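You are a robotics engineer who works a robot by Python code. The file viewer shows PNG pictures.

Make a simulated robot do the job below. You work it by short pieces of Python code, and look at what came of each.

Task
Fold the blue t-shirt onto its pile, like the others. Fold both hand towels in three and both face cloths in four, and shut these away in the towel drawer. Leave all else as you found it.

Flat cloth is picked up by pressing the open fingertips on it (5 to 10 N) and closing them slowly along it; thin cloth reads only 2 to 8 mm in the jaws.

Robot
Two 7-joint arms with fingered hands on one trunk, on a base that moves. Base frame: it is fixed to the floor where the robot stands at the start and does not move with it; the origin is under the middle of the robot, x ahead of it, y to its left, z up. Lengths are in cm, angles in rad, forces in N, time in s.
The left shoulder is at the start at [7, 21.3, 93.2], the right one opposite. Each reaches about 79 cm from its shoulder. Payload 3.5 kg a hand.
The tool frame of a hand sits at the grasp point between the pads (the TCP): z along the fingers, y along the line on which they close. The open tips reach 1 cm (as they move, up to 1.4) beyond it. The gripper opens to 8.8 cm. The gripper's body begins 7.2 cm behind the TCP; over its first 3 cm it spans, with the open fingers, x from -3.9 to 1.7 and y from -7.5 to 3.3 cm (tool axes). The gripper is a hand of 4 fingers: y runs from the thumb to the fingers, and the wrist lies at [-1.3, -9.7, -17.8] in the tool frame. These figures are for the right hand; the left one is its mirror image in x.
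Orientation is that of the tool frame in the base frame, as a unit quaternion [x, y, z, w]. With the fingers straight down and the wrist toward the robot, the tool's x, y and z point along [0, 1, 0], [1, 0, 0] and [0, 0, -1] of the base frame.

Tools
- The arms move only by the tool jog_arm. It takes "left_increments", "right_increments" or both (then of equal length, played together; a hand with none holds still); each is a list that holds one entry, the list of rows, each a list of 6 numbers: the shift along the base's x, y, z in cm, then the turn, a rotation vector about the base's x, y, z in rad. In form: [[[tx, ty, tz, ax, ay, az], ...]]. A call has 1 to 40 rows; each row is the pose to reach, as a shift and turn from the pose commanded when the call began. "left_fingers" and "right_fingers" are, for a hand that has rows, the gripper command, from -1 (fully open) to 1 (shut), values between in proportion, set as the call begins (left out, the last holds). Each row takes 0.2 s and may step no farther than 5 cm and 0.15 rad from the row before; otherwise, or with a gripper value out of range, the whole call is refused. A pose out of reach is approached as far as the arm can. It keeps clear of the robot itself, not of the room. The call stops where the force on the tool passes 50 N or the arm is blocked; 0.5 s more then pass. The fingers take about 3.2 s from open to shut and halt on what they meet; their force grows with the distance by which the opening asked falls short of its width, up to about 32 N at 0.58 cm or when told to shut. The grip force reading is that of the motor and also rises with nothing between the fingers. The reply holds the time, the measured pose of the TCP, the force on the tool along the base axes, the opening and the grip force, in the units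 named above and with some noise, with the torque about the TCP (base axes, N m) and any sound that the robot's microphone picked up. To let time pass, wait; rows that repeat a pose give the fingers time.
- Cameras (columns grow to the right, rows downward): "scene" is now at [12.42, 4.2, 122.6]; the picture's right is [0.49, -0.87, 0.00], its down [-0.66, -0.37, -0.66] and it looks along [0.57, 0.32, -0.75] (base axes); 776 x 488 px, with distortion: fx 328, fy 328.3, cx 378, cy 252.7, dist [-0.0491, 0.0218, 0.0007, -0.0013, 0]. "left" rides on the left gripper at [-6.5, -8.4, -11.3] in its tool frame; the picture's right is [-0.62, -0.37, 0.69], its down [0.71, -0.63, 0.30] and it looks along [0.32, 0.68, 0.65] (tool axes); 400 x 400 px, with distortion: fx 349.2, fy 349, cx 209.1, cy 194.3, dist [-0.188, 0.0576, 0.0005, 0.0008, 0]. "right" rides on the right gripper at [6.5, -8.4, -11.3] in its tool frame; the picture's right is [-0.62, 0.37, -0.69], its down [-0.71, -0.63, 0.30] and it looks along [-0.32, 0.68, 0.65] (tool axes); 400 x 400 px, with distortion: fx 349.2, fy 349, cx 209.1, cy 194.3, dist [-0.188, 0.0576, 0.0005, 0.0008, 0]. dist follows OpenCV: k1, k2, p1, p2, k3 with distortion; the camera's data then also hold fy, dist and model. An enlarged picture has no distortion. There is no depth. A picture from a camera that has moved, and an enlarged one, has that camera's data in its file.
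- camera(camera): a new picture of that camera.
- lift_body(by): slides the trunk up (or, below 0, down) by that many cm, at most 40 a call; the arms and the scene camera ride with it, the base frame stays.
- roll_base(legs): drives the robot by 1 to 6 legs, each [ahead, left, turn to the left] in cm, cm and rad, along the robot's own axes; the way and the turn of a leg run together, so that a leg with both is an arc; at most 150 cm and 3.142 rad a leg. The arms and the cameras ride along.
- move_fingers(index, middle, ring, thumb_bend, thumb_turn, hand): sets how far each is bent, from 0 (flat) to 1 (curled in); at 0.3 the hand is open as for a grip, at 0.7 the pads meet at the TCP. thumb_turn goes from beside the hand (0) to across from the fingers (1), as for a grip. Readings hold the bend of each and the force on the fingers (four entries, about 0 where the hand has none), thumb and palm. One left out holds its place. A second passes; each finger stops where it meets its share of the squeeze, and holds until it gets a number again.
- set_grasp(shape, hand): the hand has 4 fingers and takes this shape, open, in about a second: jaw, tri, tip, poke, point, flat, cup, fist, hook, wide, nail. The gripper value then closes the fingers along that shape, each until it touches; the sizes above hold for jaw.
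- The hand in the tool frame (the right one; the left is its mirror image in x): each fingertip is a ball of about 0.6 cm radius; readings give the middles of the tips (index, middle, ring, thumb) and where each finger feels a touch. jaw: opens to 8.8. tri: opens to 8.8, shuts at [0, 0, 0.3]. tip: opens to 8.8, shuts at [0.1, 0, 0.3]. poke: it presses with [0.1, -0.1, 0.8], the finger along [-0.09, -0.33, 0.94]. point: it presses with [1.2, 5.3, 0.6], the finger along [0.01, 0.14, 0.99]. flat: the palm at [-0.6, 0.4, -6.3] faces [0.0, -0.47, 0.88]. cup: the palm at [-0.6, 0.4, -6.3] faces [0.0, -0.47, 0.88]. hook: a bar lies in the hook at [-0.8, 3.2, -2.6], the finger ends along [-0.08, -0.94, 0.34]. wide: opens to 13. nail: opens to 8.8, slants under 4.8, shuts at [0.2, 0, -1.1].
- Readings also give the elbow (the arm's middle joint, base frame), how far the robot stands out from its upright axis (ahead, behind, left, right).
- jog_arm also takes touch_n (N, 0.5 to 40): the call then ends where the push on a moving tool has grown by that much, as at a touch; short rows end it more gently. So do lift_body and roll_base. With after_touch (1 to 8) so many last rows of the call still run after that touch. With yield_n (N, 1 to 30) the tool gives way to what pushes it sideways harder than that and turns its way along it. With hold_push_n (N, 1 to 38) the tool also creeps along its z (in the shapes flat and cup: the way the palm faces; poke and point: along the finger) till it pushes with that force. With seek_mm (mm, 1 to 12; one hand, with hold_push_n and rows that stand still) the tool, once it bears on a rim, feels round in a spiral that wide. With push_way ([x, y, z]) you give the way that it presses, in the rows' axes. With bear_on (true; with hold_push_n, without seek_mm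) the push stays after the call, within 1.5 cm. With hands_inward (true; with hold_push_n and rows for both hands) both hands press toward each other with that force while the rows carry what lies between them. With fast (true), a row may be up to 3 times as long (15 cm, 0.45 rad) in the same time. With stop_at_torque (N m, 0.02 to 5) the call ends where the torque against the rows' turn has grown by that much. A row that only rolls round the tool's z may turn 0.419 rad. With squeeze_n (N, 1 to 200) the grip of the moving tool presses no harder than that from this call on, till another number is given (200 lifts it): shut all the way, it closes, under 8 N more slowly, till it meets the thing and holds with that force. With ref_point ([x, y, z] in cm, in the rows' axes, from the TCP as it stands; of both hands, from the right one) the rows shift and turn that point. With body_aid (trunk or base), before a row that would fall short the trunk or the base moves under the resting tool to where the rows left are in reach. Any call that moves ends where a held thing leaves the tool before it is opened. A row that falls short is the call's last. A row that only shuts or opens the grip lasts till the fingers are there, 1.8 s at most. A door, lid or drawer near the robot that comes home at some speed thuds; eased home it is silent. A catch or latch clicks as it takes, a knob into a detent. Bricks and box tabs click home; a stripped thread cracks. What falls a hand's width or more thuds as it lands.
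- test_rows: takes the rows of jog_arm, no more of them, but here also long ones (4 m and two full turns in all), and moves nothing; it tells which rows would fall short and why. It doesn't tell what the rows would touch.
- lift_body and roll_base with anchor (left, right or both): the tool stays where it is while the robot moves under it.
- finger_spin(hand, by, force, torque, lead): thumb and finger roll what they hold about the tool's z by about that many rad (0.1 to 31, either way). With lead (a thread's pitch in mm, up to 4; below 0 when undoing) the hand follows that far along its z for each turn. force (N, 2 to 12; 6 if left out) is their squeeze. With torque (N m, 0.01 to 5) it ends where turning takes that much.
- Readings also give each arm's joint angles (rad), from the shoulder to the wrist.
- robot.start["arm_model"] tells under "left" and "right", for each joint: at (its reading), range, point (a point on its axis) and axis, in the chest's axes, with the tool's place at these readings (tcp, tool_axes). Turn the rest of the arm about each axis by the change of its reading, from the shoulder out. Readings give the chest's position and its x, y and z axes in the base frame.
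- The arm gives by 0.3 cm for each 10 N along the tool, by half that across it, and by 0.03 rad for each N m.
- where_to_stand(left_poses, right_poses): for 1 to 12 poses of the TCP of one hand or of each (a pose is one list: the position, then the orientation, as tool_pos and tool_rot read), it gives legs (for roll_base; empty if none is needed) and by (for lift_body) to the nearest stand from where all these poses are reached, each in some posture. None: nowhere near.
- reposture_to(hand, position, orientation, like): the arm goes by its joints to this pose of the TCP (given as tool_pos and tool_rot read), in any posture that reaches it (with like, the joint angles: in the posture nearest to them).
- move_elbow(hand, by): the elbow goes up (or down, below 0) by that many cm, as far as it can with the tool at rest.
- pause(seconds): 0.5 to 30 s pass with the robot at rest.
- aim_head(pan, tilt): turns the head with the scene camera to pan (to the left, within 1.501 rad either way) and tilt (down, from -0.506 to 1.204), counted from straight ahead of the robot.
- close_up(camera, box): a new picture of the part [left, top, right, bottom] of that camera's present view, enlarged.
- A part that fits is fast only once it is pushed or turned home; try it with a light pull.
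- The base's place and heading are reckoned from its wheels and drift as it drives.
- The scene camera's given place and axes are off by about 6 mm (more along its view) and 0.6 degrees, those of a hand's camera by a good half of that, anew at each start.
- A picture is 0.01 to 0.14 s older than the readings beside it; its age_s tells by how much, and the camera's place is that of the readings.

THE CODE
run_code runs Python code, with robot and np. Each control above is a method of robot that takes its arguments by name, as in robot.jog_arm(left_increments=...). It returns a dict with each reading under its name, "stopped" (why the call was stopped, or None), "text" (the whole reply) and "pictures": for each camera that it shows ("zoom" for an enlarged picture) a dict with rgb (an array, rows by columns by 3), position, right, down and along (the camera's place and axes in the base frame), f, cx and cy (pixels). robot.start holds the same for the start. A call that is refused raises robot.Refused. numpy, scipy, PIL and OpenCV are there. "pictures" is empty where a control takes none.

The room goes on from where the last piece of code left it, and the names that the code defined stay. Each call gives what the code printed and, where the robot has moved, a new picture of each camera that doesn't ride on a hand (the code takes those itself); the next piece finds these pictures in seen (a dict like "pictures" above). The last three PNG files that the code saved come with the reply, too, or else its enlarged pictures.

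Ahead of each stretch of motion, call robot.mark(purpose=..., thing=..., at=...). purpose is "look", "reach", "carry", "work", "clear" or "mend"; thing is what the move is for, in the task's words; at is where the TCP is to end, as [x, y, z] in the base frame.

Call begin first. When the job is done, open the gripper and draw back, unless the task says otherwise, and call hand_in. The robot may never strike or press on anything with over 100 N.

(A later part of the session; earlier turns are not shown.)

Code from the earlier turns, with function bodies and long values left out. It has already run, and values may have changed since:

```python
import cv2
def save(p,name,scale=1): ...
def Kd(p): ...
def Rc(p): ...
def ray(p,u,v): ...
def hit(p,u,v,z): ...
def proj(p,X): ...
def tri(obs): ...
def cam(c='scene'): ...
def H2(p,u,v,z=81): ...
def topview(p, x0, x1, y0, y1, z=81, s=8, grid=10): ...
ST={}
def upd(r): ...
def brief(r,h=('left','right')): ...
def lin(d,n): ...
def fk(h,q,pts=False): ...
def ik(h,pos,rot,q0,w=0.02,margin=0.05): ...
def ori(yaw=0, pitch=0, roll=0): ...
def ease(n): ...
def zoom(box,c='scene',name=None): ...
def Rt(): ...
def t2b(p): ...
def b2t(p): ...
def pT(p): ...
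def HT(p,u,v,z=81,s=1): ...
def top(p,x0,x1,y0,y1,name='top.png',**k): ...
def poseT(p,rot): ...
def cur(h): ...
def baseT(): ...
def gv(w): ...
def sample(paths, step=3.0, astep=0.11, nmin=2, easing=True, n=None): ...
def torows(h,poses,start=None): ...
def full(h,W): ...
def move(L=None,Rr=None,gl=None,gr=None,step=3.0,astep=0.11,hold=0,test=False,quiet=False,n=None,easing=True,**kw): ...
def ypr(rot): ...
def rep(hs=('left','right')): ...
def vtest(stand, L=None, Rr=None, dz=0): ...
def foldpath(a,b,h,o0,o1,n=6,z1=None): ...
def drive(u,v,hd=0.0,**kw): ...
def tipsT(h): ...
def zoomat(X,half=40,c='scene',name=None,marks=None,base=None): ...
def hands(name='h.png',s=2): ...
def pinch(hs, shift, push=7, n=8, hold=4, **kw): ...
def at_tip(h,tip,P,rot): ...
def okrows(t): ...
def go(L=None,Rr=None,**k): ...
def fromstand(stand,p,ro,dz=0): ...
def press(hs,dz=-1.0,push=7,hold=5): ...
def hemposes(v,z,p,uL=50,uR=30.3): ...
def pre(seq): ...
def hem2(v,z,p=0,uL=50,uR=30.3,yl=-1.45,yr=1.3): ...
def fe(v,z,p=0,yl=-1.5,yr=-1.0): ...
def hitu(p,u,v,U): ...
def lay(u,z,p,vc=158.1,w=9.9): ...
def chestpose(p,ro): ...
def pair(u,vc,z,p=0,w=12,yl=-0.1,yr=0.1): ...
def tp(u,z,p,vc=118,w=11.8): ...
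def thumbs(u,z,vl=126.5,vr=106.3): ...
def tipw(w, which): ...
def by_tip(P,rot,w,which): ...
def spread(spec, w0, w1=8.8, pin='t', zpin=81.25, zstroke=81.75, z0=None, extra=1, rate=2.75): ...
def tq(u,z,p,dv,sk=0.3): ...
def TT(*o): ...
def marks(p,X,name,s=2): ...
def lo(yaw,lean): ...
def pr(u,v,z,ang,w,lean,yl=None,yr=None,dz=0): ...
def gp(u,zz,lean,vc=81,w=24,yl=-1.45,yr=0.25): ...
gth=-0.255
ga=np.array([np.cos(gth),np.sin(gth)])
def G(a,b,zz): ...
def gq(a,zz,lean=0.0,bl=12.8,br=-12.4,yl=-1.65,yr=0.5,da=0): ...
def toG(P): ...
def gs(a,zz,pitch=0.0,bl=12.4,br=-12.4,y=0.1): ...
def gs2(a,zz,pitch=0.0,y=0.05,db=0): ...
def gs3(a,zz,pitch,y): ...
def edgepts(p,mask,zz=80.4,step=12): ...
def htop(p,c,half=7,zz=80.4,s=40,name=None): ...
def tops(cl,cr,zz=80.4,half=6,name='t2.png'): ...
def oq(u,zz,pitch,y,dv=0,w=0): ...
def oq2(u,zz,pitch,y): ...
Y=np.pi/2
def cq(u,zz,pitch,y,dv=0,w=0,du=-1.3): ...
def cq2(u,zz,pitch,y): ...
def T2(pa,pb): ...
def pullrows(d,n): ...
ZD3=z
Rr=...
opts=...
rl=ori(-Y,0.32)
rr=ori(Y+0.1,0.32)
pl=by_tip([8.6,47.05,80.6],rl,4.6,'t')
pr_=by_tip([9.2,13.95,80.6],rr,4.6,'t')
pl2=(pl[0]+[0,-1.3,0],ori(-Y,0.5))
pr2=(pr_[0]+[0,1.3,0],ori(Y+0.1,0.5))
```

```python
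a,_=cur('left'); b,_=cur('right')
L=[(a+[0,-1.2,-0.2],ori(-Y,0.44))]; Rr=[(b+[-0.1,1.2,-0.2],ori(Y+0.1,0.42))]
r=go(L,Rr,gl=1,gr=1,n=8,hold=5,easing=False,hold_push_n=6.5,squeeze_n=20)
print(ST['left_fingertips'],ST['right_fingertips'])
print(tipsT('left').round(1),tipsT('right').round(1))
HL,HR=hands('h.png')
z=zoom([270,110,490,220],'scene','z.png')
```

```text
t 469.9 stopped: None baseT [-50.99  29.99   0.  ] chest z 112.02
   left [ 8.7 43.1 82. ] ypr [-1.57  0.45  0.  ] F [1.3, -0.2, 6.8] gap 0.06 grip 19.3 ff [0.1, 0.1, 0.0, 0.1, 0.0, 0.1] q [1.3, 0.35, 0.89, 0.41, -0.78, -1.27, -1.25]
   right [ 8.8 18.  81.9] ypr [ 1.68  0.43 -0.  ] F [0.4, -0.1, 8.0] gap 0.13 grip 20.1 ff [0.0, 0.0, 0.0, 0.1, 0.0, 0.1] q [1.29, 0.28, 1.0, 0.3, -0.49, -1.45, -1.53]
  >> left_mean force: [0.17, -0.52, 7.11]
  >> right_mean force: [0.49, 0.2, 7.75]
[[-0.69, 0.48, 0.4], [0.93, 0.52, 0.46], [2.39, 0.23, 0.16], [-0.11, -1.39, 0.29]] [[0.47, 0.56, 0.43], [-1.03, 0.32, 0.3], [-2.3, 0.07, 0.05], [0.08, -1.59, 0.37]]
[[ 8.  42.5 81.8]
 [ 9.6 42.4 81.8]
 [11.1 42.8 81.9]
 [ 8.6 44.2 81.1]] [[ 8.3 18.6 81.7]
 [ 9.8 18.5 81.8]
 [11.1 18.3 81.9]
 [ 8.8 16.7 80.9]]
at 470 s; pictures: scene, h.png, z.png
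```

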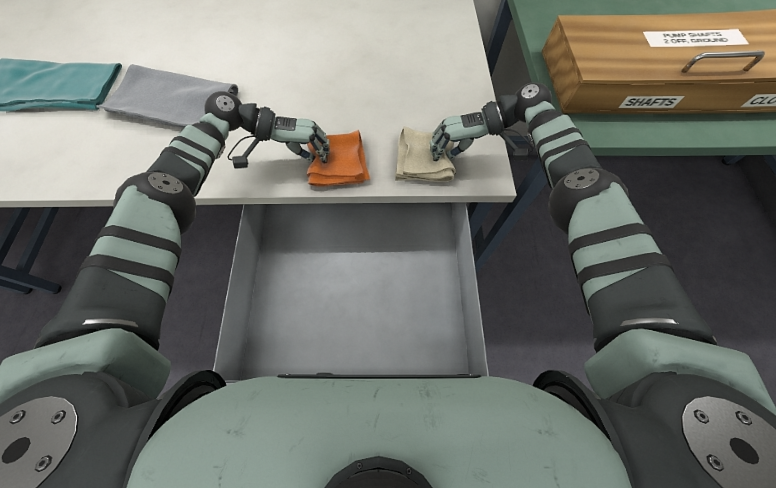

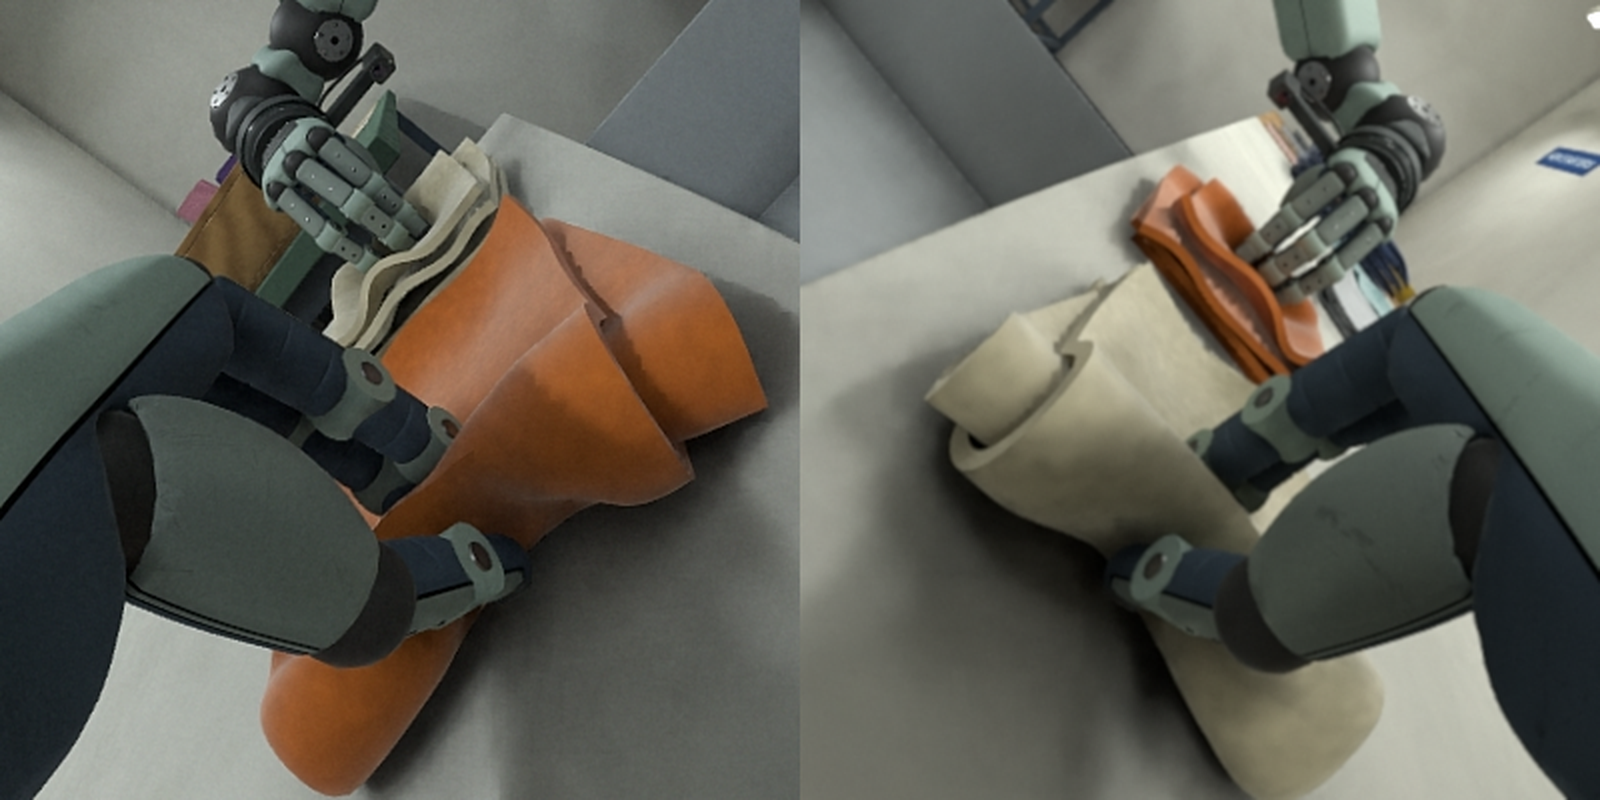

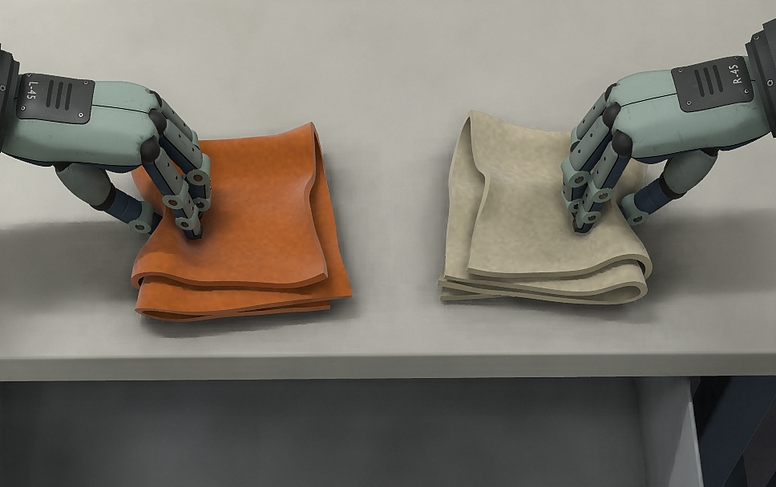

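```python
robot.mark(purpose='carry',thing='both face cloths',at=list(t2b([-13,46,67])))
L=[([8.5,43.0,86],ori(-Y,0.45)),([6.5,43.2,91],ori(-1.45,0.45)),([2,44,94],ori(-1.25,0.45))]
Rr=[([8.6,18.1,86],ori(1.66,0.43)),([6.5,18.5,91],ori(1.5,0.45)),([2,19,94],ori(1.25,0.45))]
r=go(L,Rr,step=2.0)
print(ST['left_fingertips'],ST['right_fingertips'])
HL,HR=hands('h.png')
z=zoom([250,90,490,240],'scene','z.png')
```

```text
t 473.4 stopped: None baseT [-50.99  29.99   0.  ] chest z 111.96
   left [ 1.9 44.1 93.5] ypr [-1.25  0.45 -0.01] F [-0.2, 0.0, -0.5] gap 0.0 grip 19.5 ff [0.0, 0.0, 0.1, 0.1, 0.0, 0.0] q [2.18, 0.32, -0.16, 1.61, -1.13, -0.3, -1.11]
   right [ 1.9 18.9 93.7] ypr [1.24 0.44 0.01] F [0.1, -0.3, -0.5] gap 0.0 grip 20.2 ff [0.0, 0.0, 0.0, 0.0, 0.0, 0.1] q [2.22, 0.39, -0.01, 1.68, -0.93, -0.31, -1.18]
[[-0.47, 0.49, 0.33], [1.14, 0.42, 0.43], [2.34, 0.08, 0.01], [0.13, -1.34, 0.33]] [[0.52, 0.31, 0.38], [-0.99, 0.21, 0.58], [-2.3, 0.07, 0.05], [-0.11, -1.65, 0.31]]
at 474 s; pictures: scene, h.png, z.png
```

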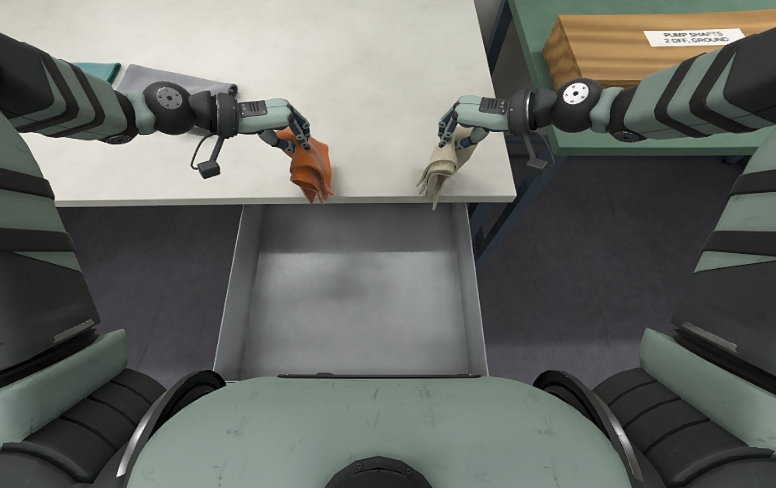

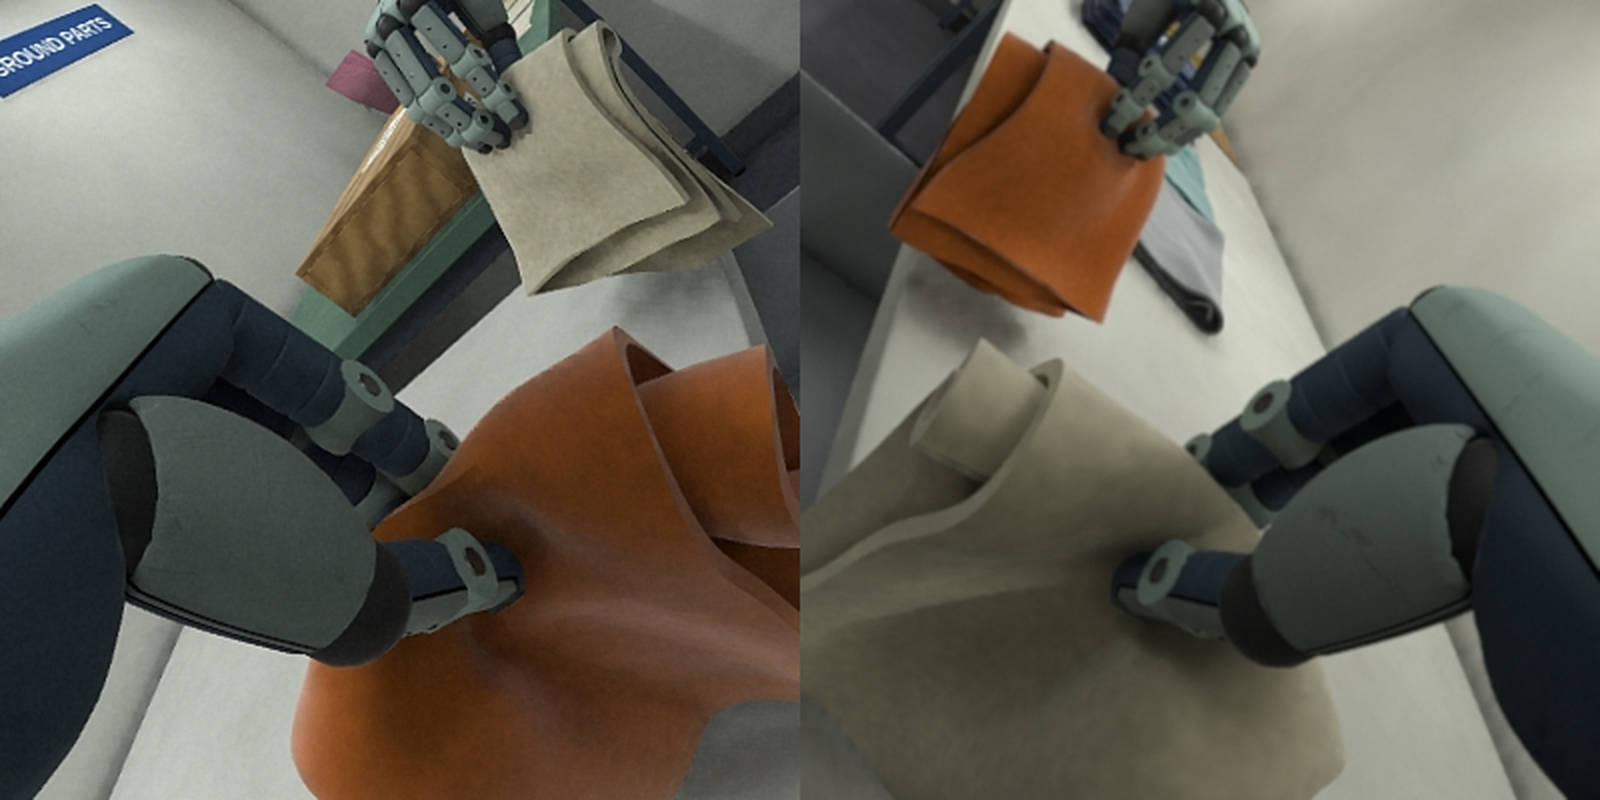

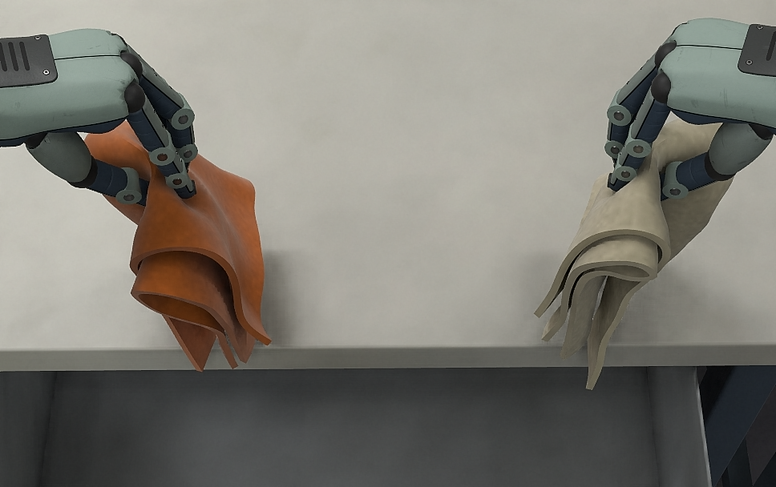

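```python
Zn=zoom([300,220,440,290],'scene','z.png')
g=Zn['rgb'].astype(float).mean(2)[:,330:450].mean(1); yy=np.argmax(np.diff(cv2.GaussianBlur(g[:,None],(1,9),0)[:,0])); print(yy)
g3=ZD3['rgb'].astype(float).mean(2)[:,340:460].mean(1); y3=100+np.argmax(np.diff(cv2.GaussianBlur(g3[:,None],(1,5),0)[:,0])[100:220]); print(y3)
for zz in (63,64,65,66): print(zz,HT(Zn,390,yy+.5,zz),HT(ZD3,400,y3+.5,zz))
def dq(u,zz,pt,y=0.15,vl=46.3,vr=25.0): return ([u,vl,zz],ori(-y,pt)),([u,vr,zz],ori(y,pt))
seq=[dq(-6,92,0.42,0.6),dq(-6.5,85,0.4,0.2),dq(-5.5,80,0.4),dq(-3.2,77,0.4),dq(-6,73.5,0.4),dq(-10,69.5,0.38),dq(-13.5,66.3,0.35),dq(-16,67,0.3)]
L,Rr=pre(seq)
for ub in (-51,-57,-62): print(ub,vtest((ub,33,0),L,Rr))
```

```text
229
151
63 [-5.1 32.5 63. ] [-4.8 35.  63. ]
64 [-5.6 32.4 64. ] [-5.6 34.9 64. ]
65 [-6.  32.4 65. ] [-6.4 34.7 65. ]
66 [-6.5 32.4 66. ] [-7.2 34.6 66. ]
-51 ['every row is in reach']
-57 ['every row is in reach']
-62 ['every row is in reach']
at 474 s; pictures: scene, z.png
```

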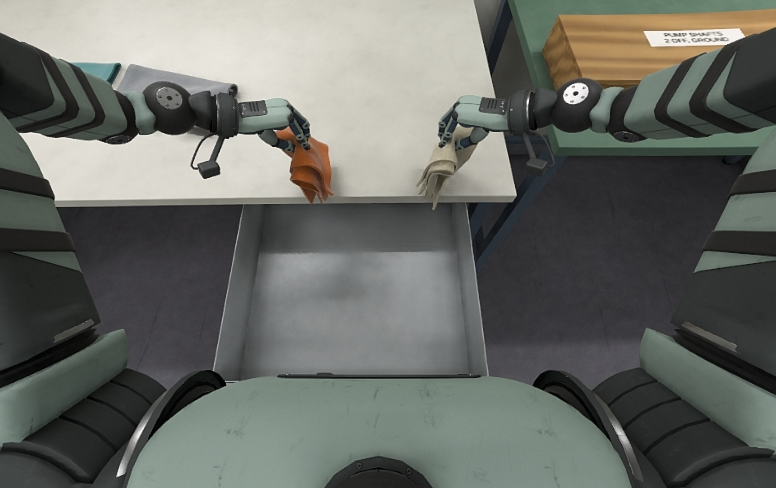

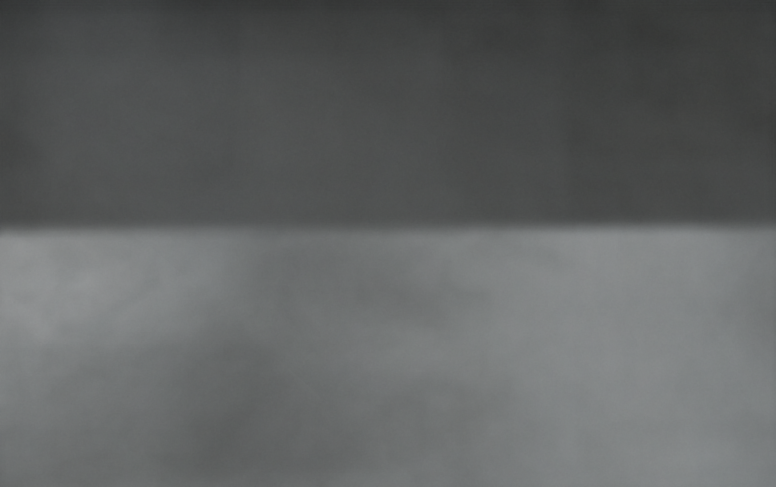

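```python
r=drive(-59,34.3,0.0)
seq=[dq(-6.5,90,0.42,0.75,47.3,24),dq(-6.8,84.5,0.4,0.22),dq(-6,79.5,0.4,0.1)]
L,Rr=pre(seq)
r=go(L,Rr,step=2.2,astep=0.12)
print(b2t(np.array(ST['left_elbow'])),b2t(np.array(ST['right_elbow'])))
HL,HR=hands('h.png')
z=zoom([260,140,490,290],'scene','z.png')
```

```text
t 475.8 stopped: None baseT [-58.82  34.87  -0.  ] chest z 111.98
   left [-6.2 48.3 93.5] ypr [-1.25  0.45 -0.01] F [0.1, 0.1, -0.5] gap 0.0 grip 19.7 ff [0.0, 0.1, 0.0, 0.1, 0.1, 0.0] q [2.18, 0.32, -0.16, 1.61, -1.13, -0.3, -1.11]
   right [-6.2 23.1 93.6] ypr [1.24 0.44 0.01] F [0.0, -0.8, -0.4] gap 0.0 grip 19.8 ff [0.0, 0.1, 0.0, 0.0, 0.1, 0.0] q [2.21, 0.39, -0.01, 1.68, -0.93, -0.31, -1.18]
t 479.6 stopped: None baseT [-58.81  34.87  -0.  ] chest z 111.98
   left [-6.  46.2 79.5] ypr [-0.1  0.4  0. ] F [-0.2, -0.2, -0.4] gap 0.0 grip 20.0 ff [0.0, 0.1, 0.0, 0.0, 0.1, 0.0] q [1.94, 0.11, 0.37, 2.01, 0.3, 1.08, -0.11]
   right [-6.1 25.  79.5] ypr [0.1 0.4 0. ] F [0.3, 0.0, -0.5] gap 0.0 grip 19.6 ff [0.1, 0.0, 0.1, 0.0, 0.1, 0.0] q [1.88, 0.18, 0.53, 1.99, 0.44, 1.1, -0.13]
[-23.43  58.18 120.22] [-23.13   9.58 118.41]
at 481 s; pictures: scene, h.png, z.png
```

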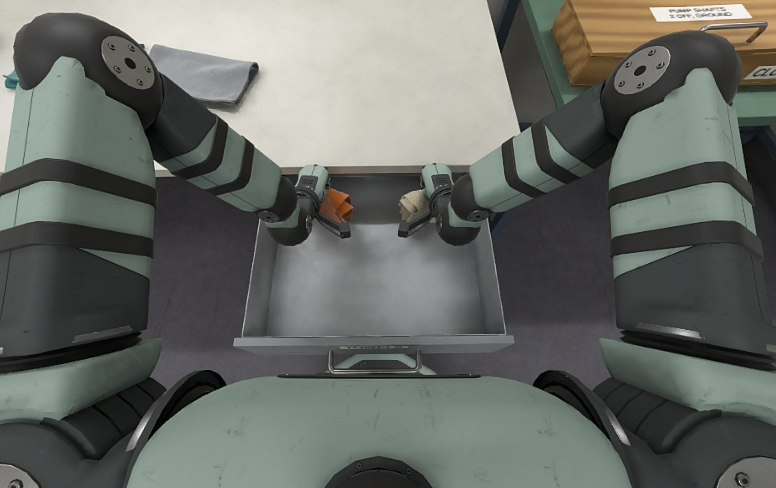

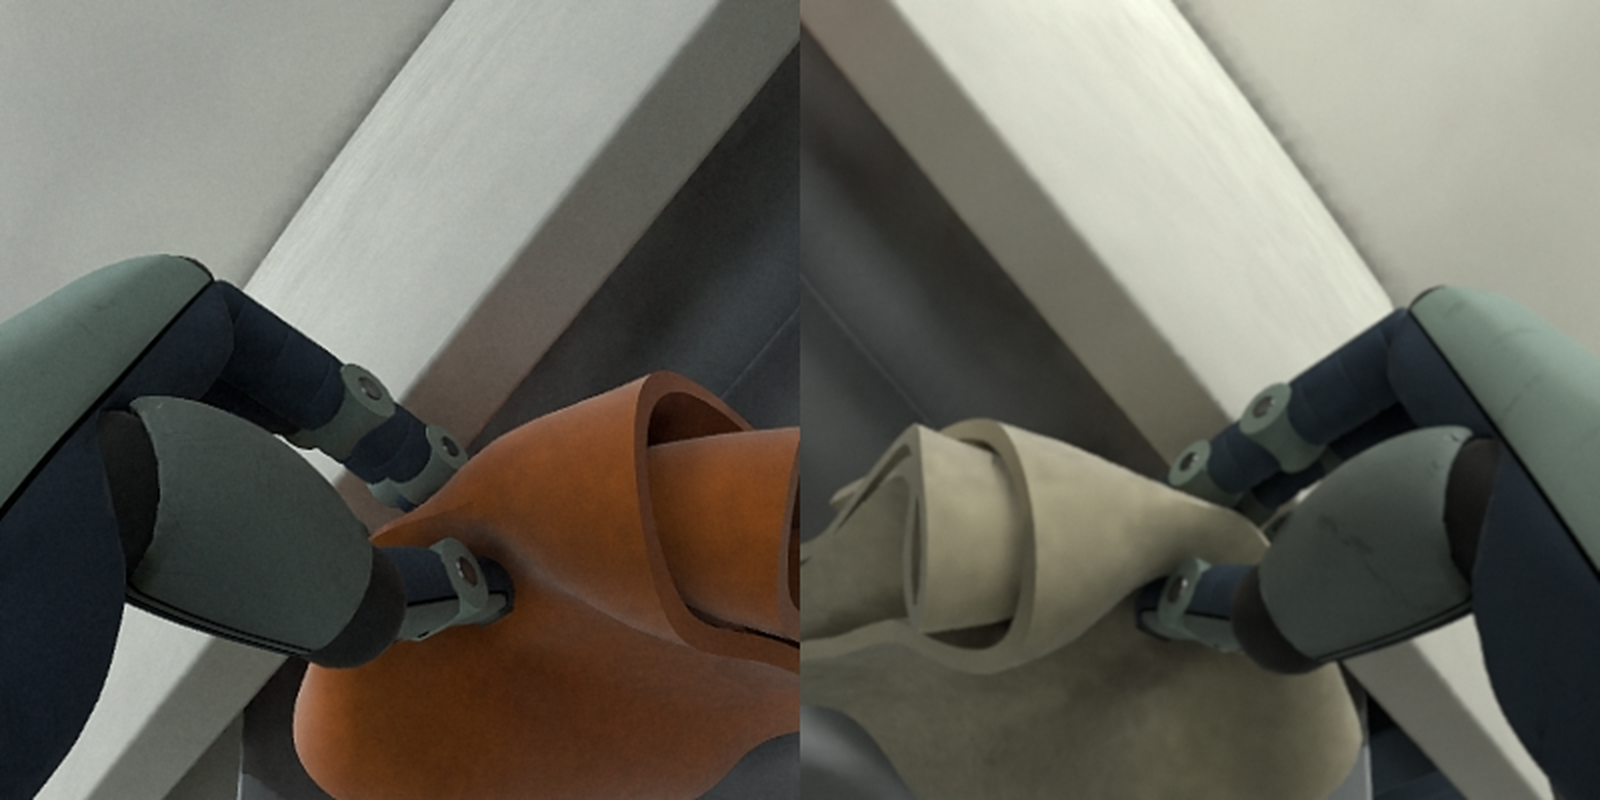

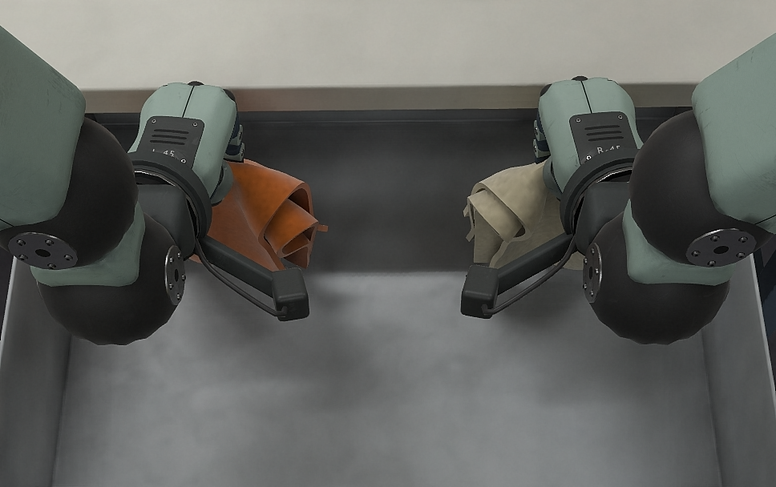

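```python
seq=[dq(-4.4,77.7,0.42,0.1),dq(-3.7,76,0.45,0.08),dq(-7.2,74.6,0.42,0.06),dq(-10.5,72.3,0.38,0.05),dq(-13.2,69.2,0.33,0.05),dq(-14.6,67.0,0.3,0.05)]
L,Rr=pre(seq)
r=go(L,Rr,step=1.5)
print(ST['left_fingertips'],ST['right_fingertips'])
HL,HR=hands('h.png')
z=zoom([270,190,480,320],'scene','z.png')
```

```text
t 485.4 stopped: None baseT [-58.81  34.87  -0.  ] chest z 111.98
   left [-14.6  46.3  67. ] ypr [-0.05  0.31 -0.  ] F [-0.1, -0.1, 0.5] gap 0.0 grip 19.8 ff [0.0, 0.1, 0.0, 0.1, 0.0, 0.1] q [1.52, 0.11, 0.41, 1.89, 0.34, 1.3, -0.1]
   right [-14.5  25.   67. ] ypr [0.05 0.3  0.  ] F [0.1, -0.1, 0.1] gap 0.0 grip 20.2 ff [0.1, 0.1, 0.1, 0.1, 0.0, 0.0] q [1.48, 0.14, 0.52, 1.87, 0.44, 1.3, -0.12]
[[-0.55, 0.17, 0.28], [0.49, 0.27, 0.43], [2.39, 0.06, -0.03], [0.52, -1.49, 0.36]] [[0.5, -0.12, 0.28], [-0.87, 0.34, 0.47], [-2.4, 0.23, 0.15], [-0.92, -1.86, 0.35]]
at 485 s; pictures: scene, h.png, z.png
```

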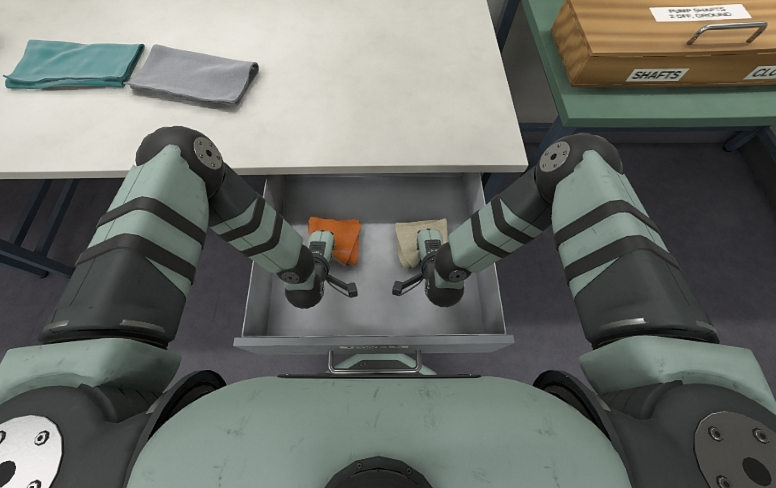

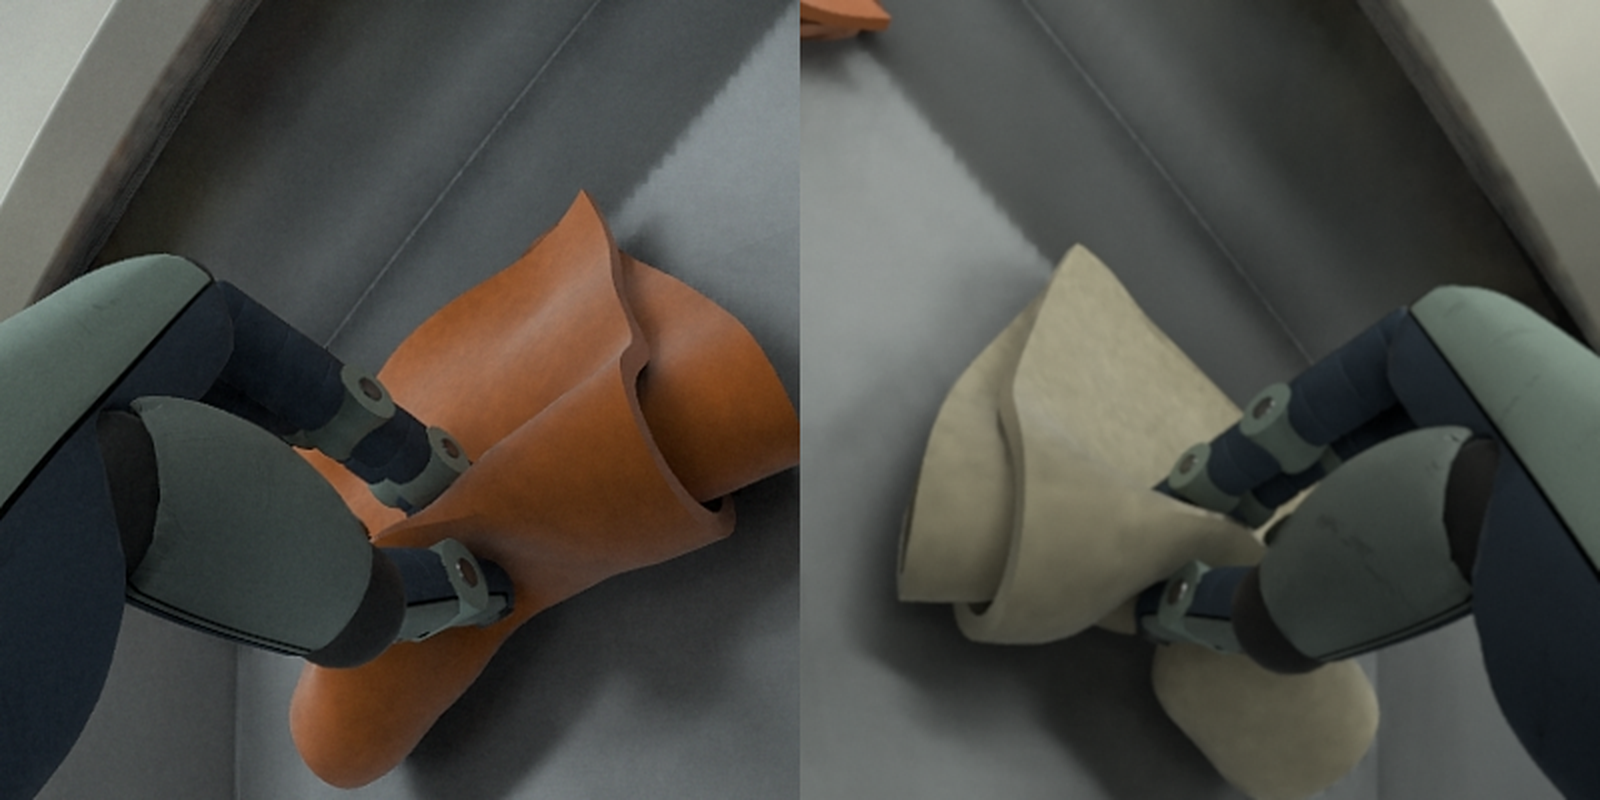

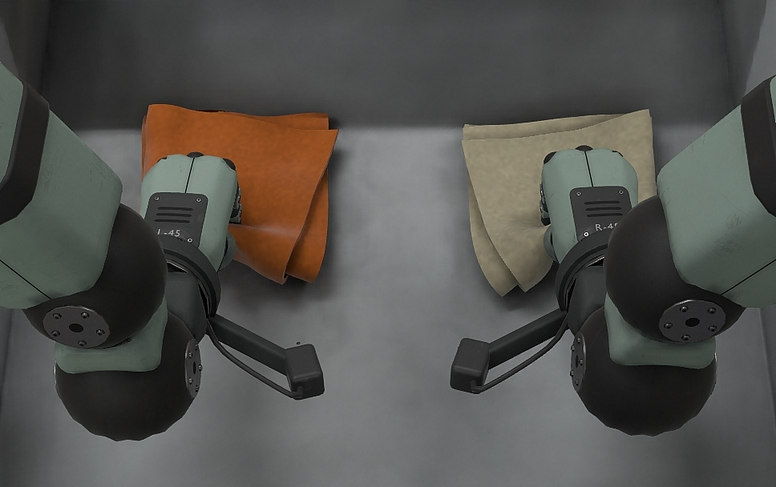

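```python
z1=zoom([90,240,230,380],'right','z1.png')
z2=zoom([385,205,460,280],'scene','z2.png')
z3=zoom([200,200,400,400],'left','z3.png')
```

```text
at 485 s; pictures: z1.png, z2.png, z3.png
```

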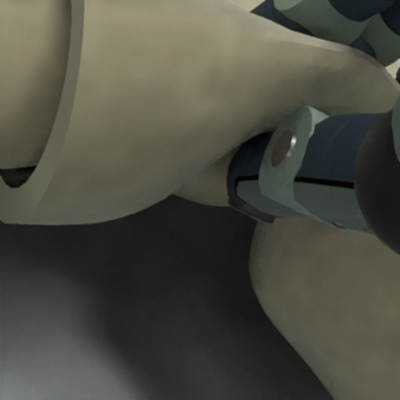

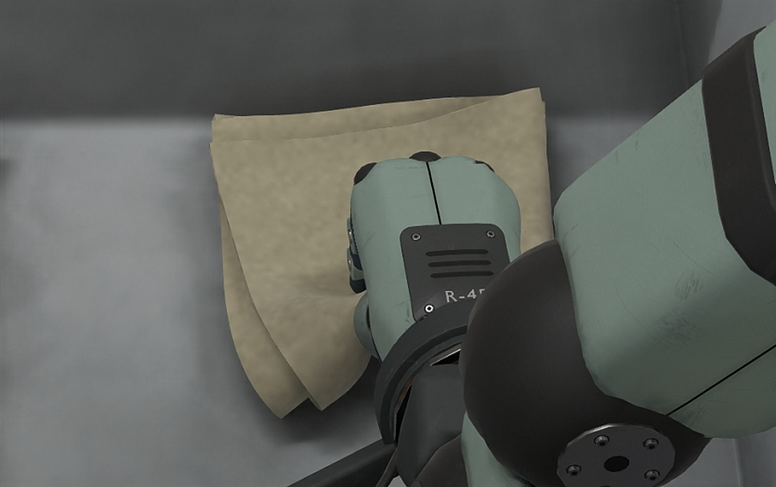

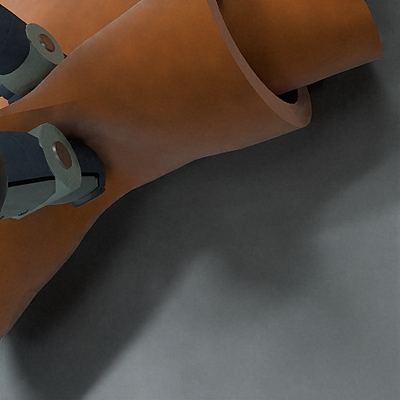

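```python
robot.mark(purpose='clear',thing='both face cloths',at=list(t2b([-17,47,84])))
seq=[dq(-14.8,66.8,0.29,0.05),dq(-15.3,66.9,0.27,0.05),dq(-16.2,67.4,0.24,0.05),dq(-16.6,69.5,0.2,0.07)]
L,Rr=pre(seq)
r=go(L,Rr,gl=gv(4.8),gr=gv(4.8),n=10,easing=False)
z0=zoom([270,190,480,320],'scene','z0.png')
HL,HR=hands('h.png')
```

```text
t 488.0 stopped: None baseT [-58.81  34.87  -0.  ] chest z 111.98
   left [-16.6  46.3  69.5] ypr [-0.07  0.2  -0.  ] F [-0.1, 0.0, -0.1] gap 4.78 grip 0.0 ff [0.0, 0.0, 0.0, 0.0, 0.1, 0.1] q [1.6, 0.21, 0.5, 2.04, 0.45, 1.22, -0.13]
   right [-16.6  25.   69.4] ypr [ 0.07  0.19 -0.01] F [0.2, -0.1, -0.4] gap 4.78 grip 0.1 ff [0.0, 0.0, 0.1, 0.0, 0.1, 0.0] q [1.5, 0.29, 0.71, 2.0, 0.63, 1.24, -0.16]
at 488 s; pictures: scene, z0.png, h.png
```

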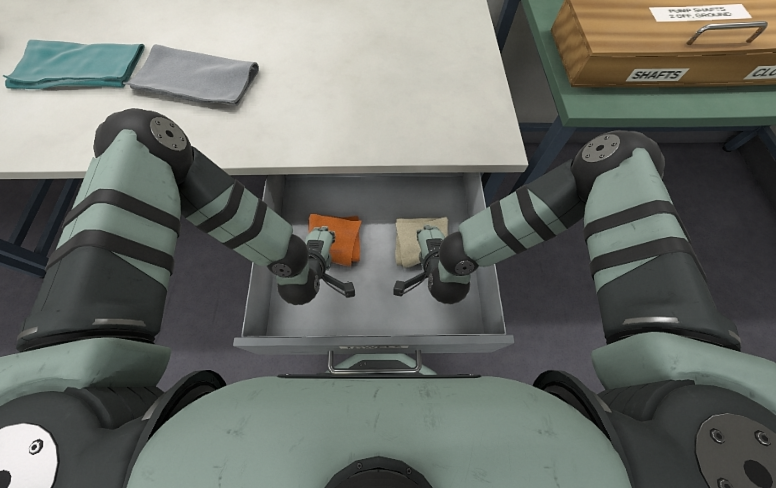

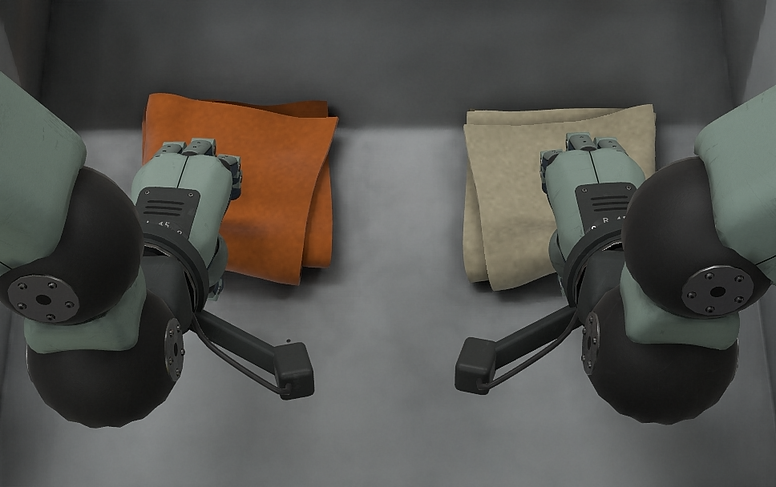

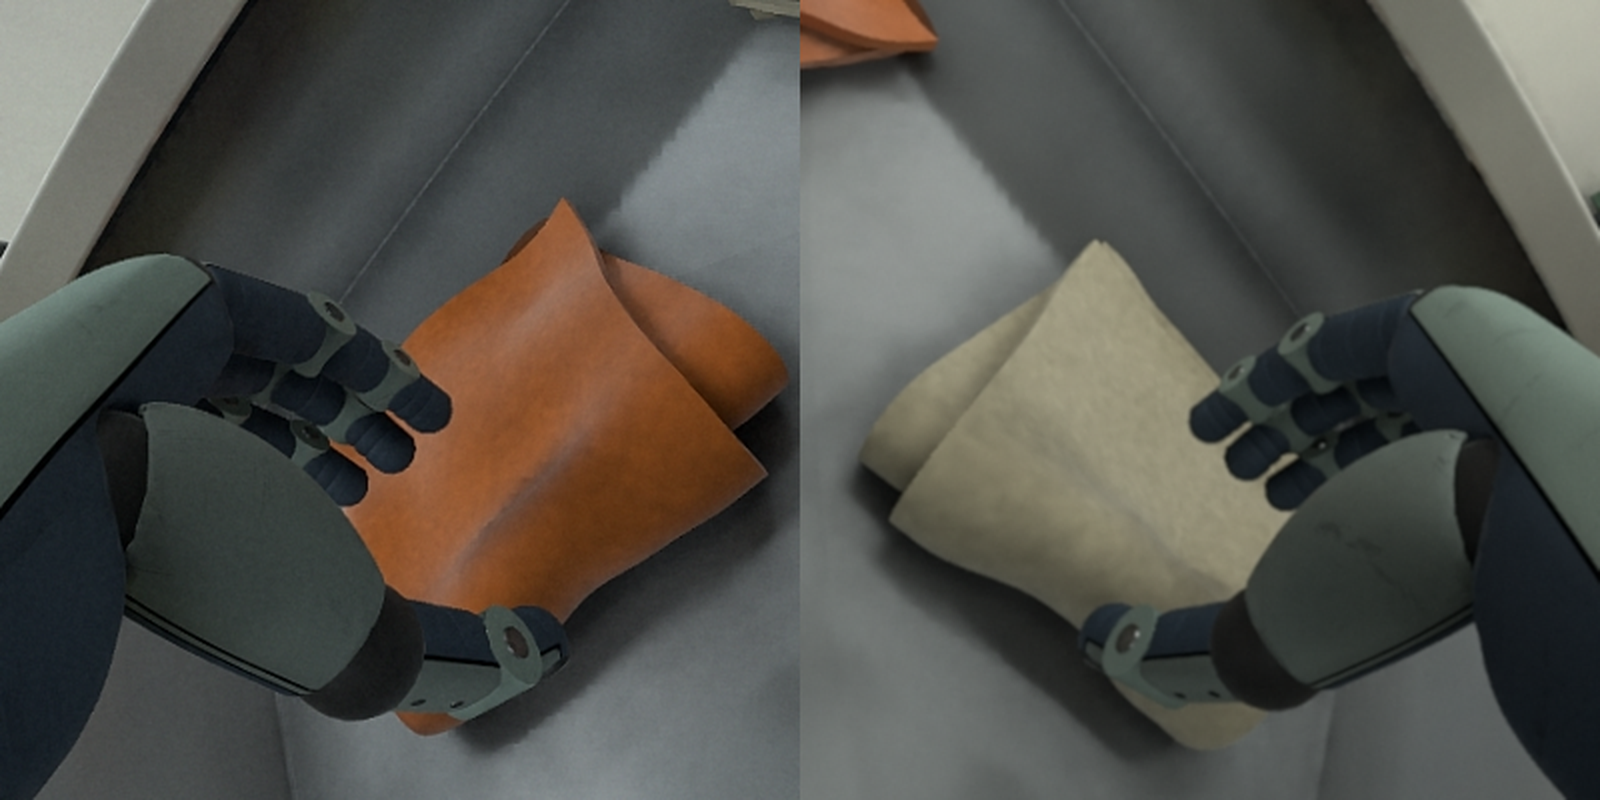

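```python
gc=np.array(G(-24.8,-1,0)[:2]); stG=(*(gc-49.5*ga),gth); print(stG)
b=baseT()
def rel(a,l,zz): return [b[0]+a,b[1]+l,zz]
L=[([-16,46.5,77],ori(-0.12,0.18)),([-13.5,47,85],ori(-0.6,0.2)),(rel(49,13.5,90),ori(-Y,0.24))]
Rr=[([-16,24.6,77],ori(0.12,0.18)),([-13.5,23.5,85],ori(0.6,0.2)),(rel(49,-13.5,90),ori(Y,0.24))]
r=go(L,Rr,gl=gv(4.2),gr=gv(4.2),step=2.8,astep=0.14)
zc=zoom([270,190,480,320],'scene','z.png')
def legs(pts):
    b=list(baseT()); out=[]
    for u,v,hd in pts:
        d=np.array([u-b[0],v-b[1]]); dth=hd-b[2]; m=b[2]+dth/2; c,s=np.cos(m),np.sin(m)
        loc=np.array([c*d[0]+s*d[1],-s*d[0]+c*d[1]])
        if abs(dth)>1e-3: loc*=(dth/2)/np.sin(dth/2)
        out.append([float(loc[0]),float(loc[1]),float(dth)]); b=[u,v,hd]
    return out
print(legs([(-56,82,0),stG]))
print([ (k,ST[k]) for k in ST if 'stands' in k])
```

```text
(np.float64(-18.799628278295536), np.float64(94.8741705658457), -0.255)
t 491.6 stopped: None baseT [-58.81  34.87  -0.  ] chest z 111.99
   left [-9.7 48.4 90. ] ypr [-1.57  0.23 -0.  ] F [-0.1, 0.0, 0.0] gap 4.14 grip 0.0 ff [0.1, 0.0, 0.0, 0.1, 0.0, 0.1] q [2.15, 0.62, 0.38, 1.66, -0.27, -0.73, -1.64]
   right [-9.7 21.4 90.1] ypr [ 1.57  0.24 -0.  ] F [0.1, -0.4, -0.4] gap 4.13 grip 0.1 ff [0.0, 0.1, 0.0, 0.0, 0.0, 0.0] q [2.08, 0.71, 0.58, 1.67, -0.03, -0.74, -1.76]
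[[2.786148081954729, 47.135700494888155, 0.0010000000000000009], [35.35711665971716, 17.547380326894963, -0.255]]
[('stands out', [55.0, 26.0, 45.0, 47.0])]
at 492 s; pictures: scene, z.png
```

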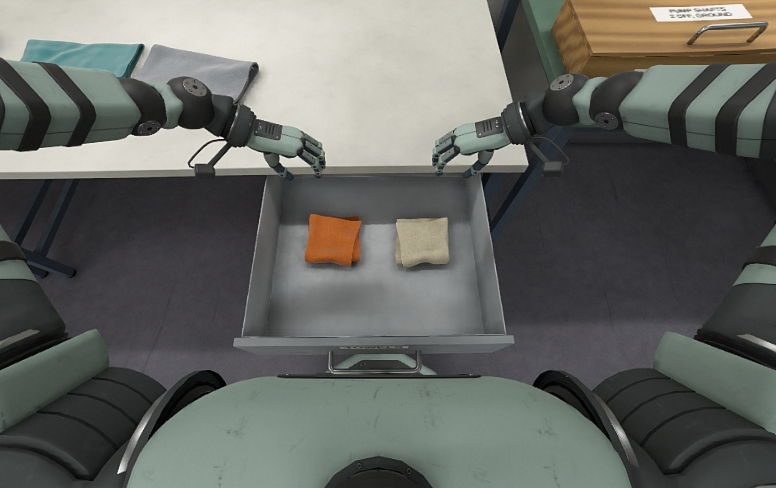

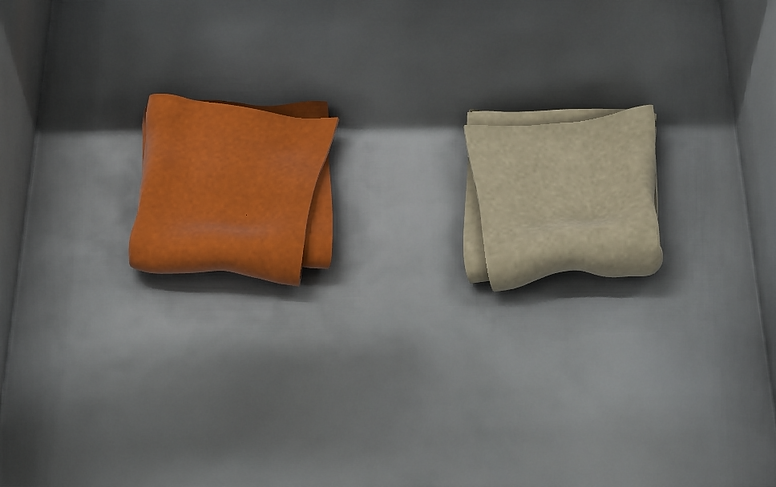

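```python
print([HT(zc,*p,66).tolist() for p in [(132,268),(300,286),(495,292),(655,274),(150,95),(338,118),(467,111),(653,105)]])
S=cam('scene'); print('front inner',[HT(S,*p,76.5).tolist() for p in [(243,336),(505,334)]],'rim back',[HT(S,*p,76).tolist() for p in [(266,178),(481,175)]])
robot.mark(purpose='reach',thing='grey hand towel, both ends',at=list(t2b(G(-24.8,12,83))))
r=upd(robot.roll_base(legs=legs([(-56,80,0),stG]))); rep()
S=cam('scene')
HL,HR=hands('h.png')
z=zoom([260,120,500,270],'scene','z.png')
```

```text
[[-17.1, 52.3, 66.0], [-18.3, 41.2, 66.0], [-18.7, 28.4, 66.0], [-17.4, 17.9, 66.0], [-3.9, 52.2, 66.0], [-5.8, 39.0, 66.0], [-5.2, 30.0, 66.0], [-4.7, 17.0, 66.0]]
front inner [[-36.6, 60.3, 76.5], [-36.2, 10.5, 76.5]] rim back [[0.1, 61.2, 76.0], [1.2, 10.2, 76.0]]
t 497.2 stopped: None baseT [-18.97  95.14  -0.25] chest z 111.99
   left [32.2 96.8 90. ] ypr [-1.82  0.24  0.  ] F [0.0, 0.0, -0.1] gap 4.14 grip 0.0 ff [0.0, 0.0, 0.0, 0.1, 0.0, 0.0] q [2.15, 0.62, 0.38, 1.66, -0.27, -0.72, -1.65]
   right [25.6 70.6 90.1] ypr [ 1.33  0.24 -0.  ] F [0.3, -0.6, -0.5] gap 4.13 grip 0.0 ff [0.0, 0.0, 0.1, 0.0, 0.0, 0.1] q [2.08, 0.71, 0.58, 1.67, -0.03, -0.74, -1.76]
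at 497 s; pictures: scene, h.png, z.png
```

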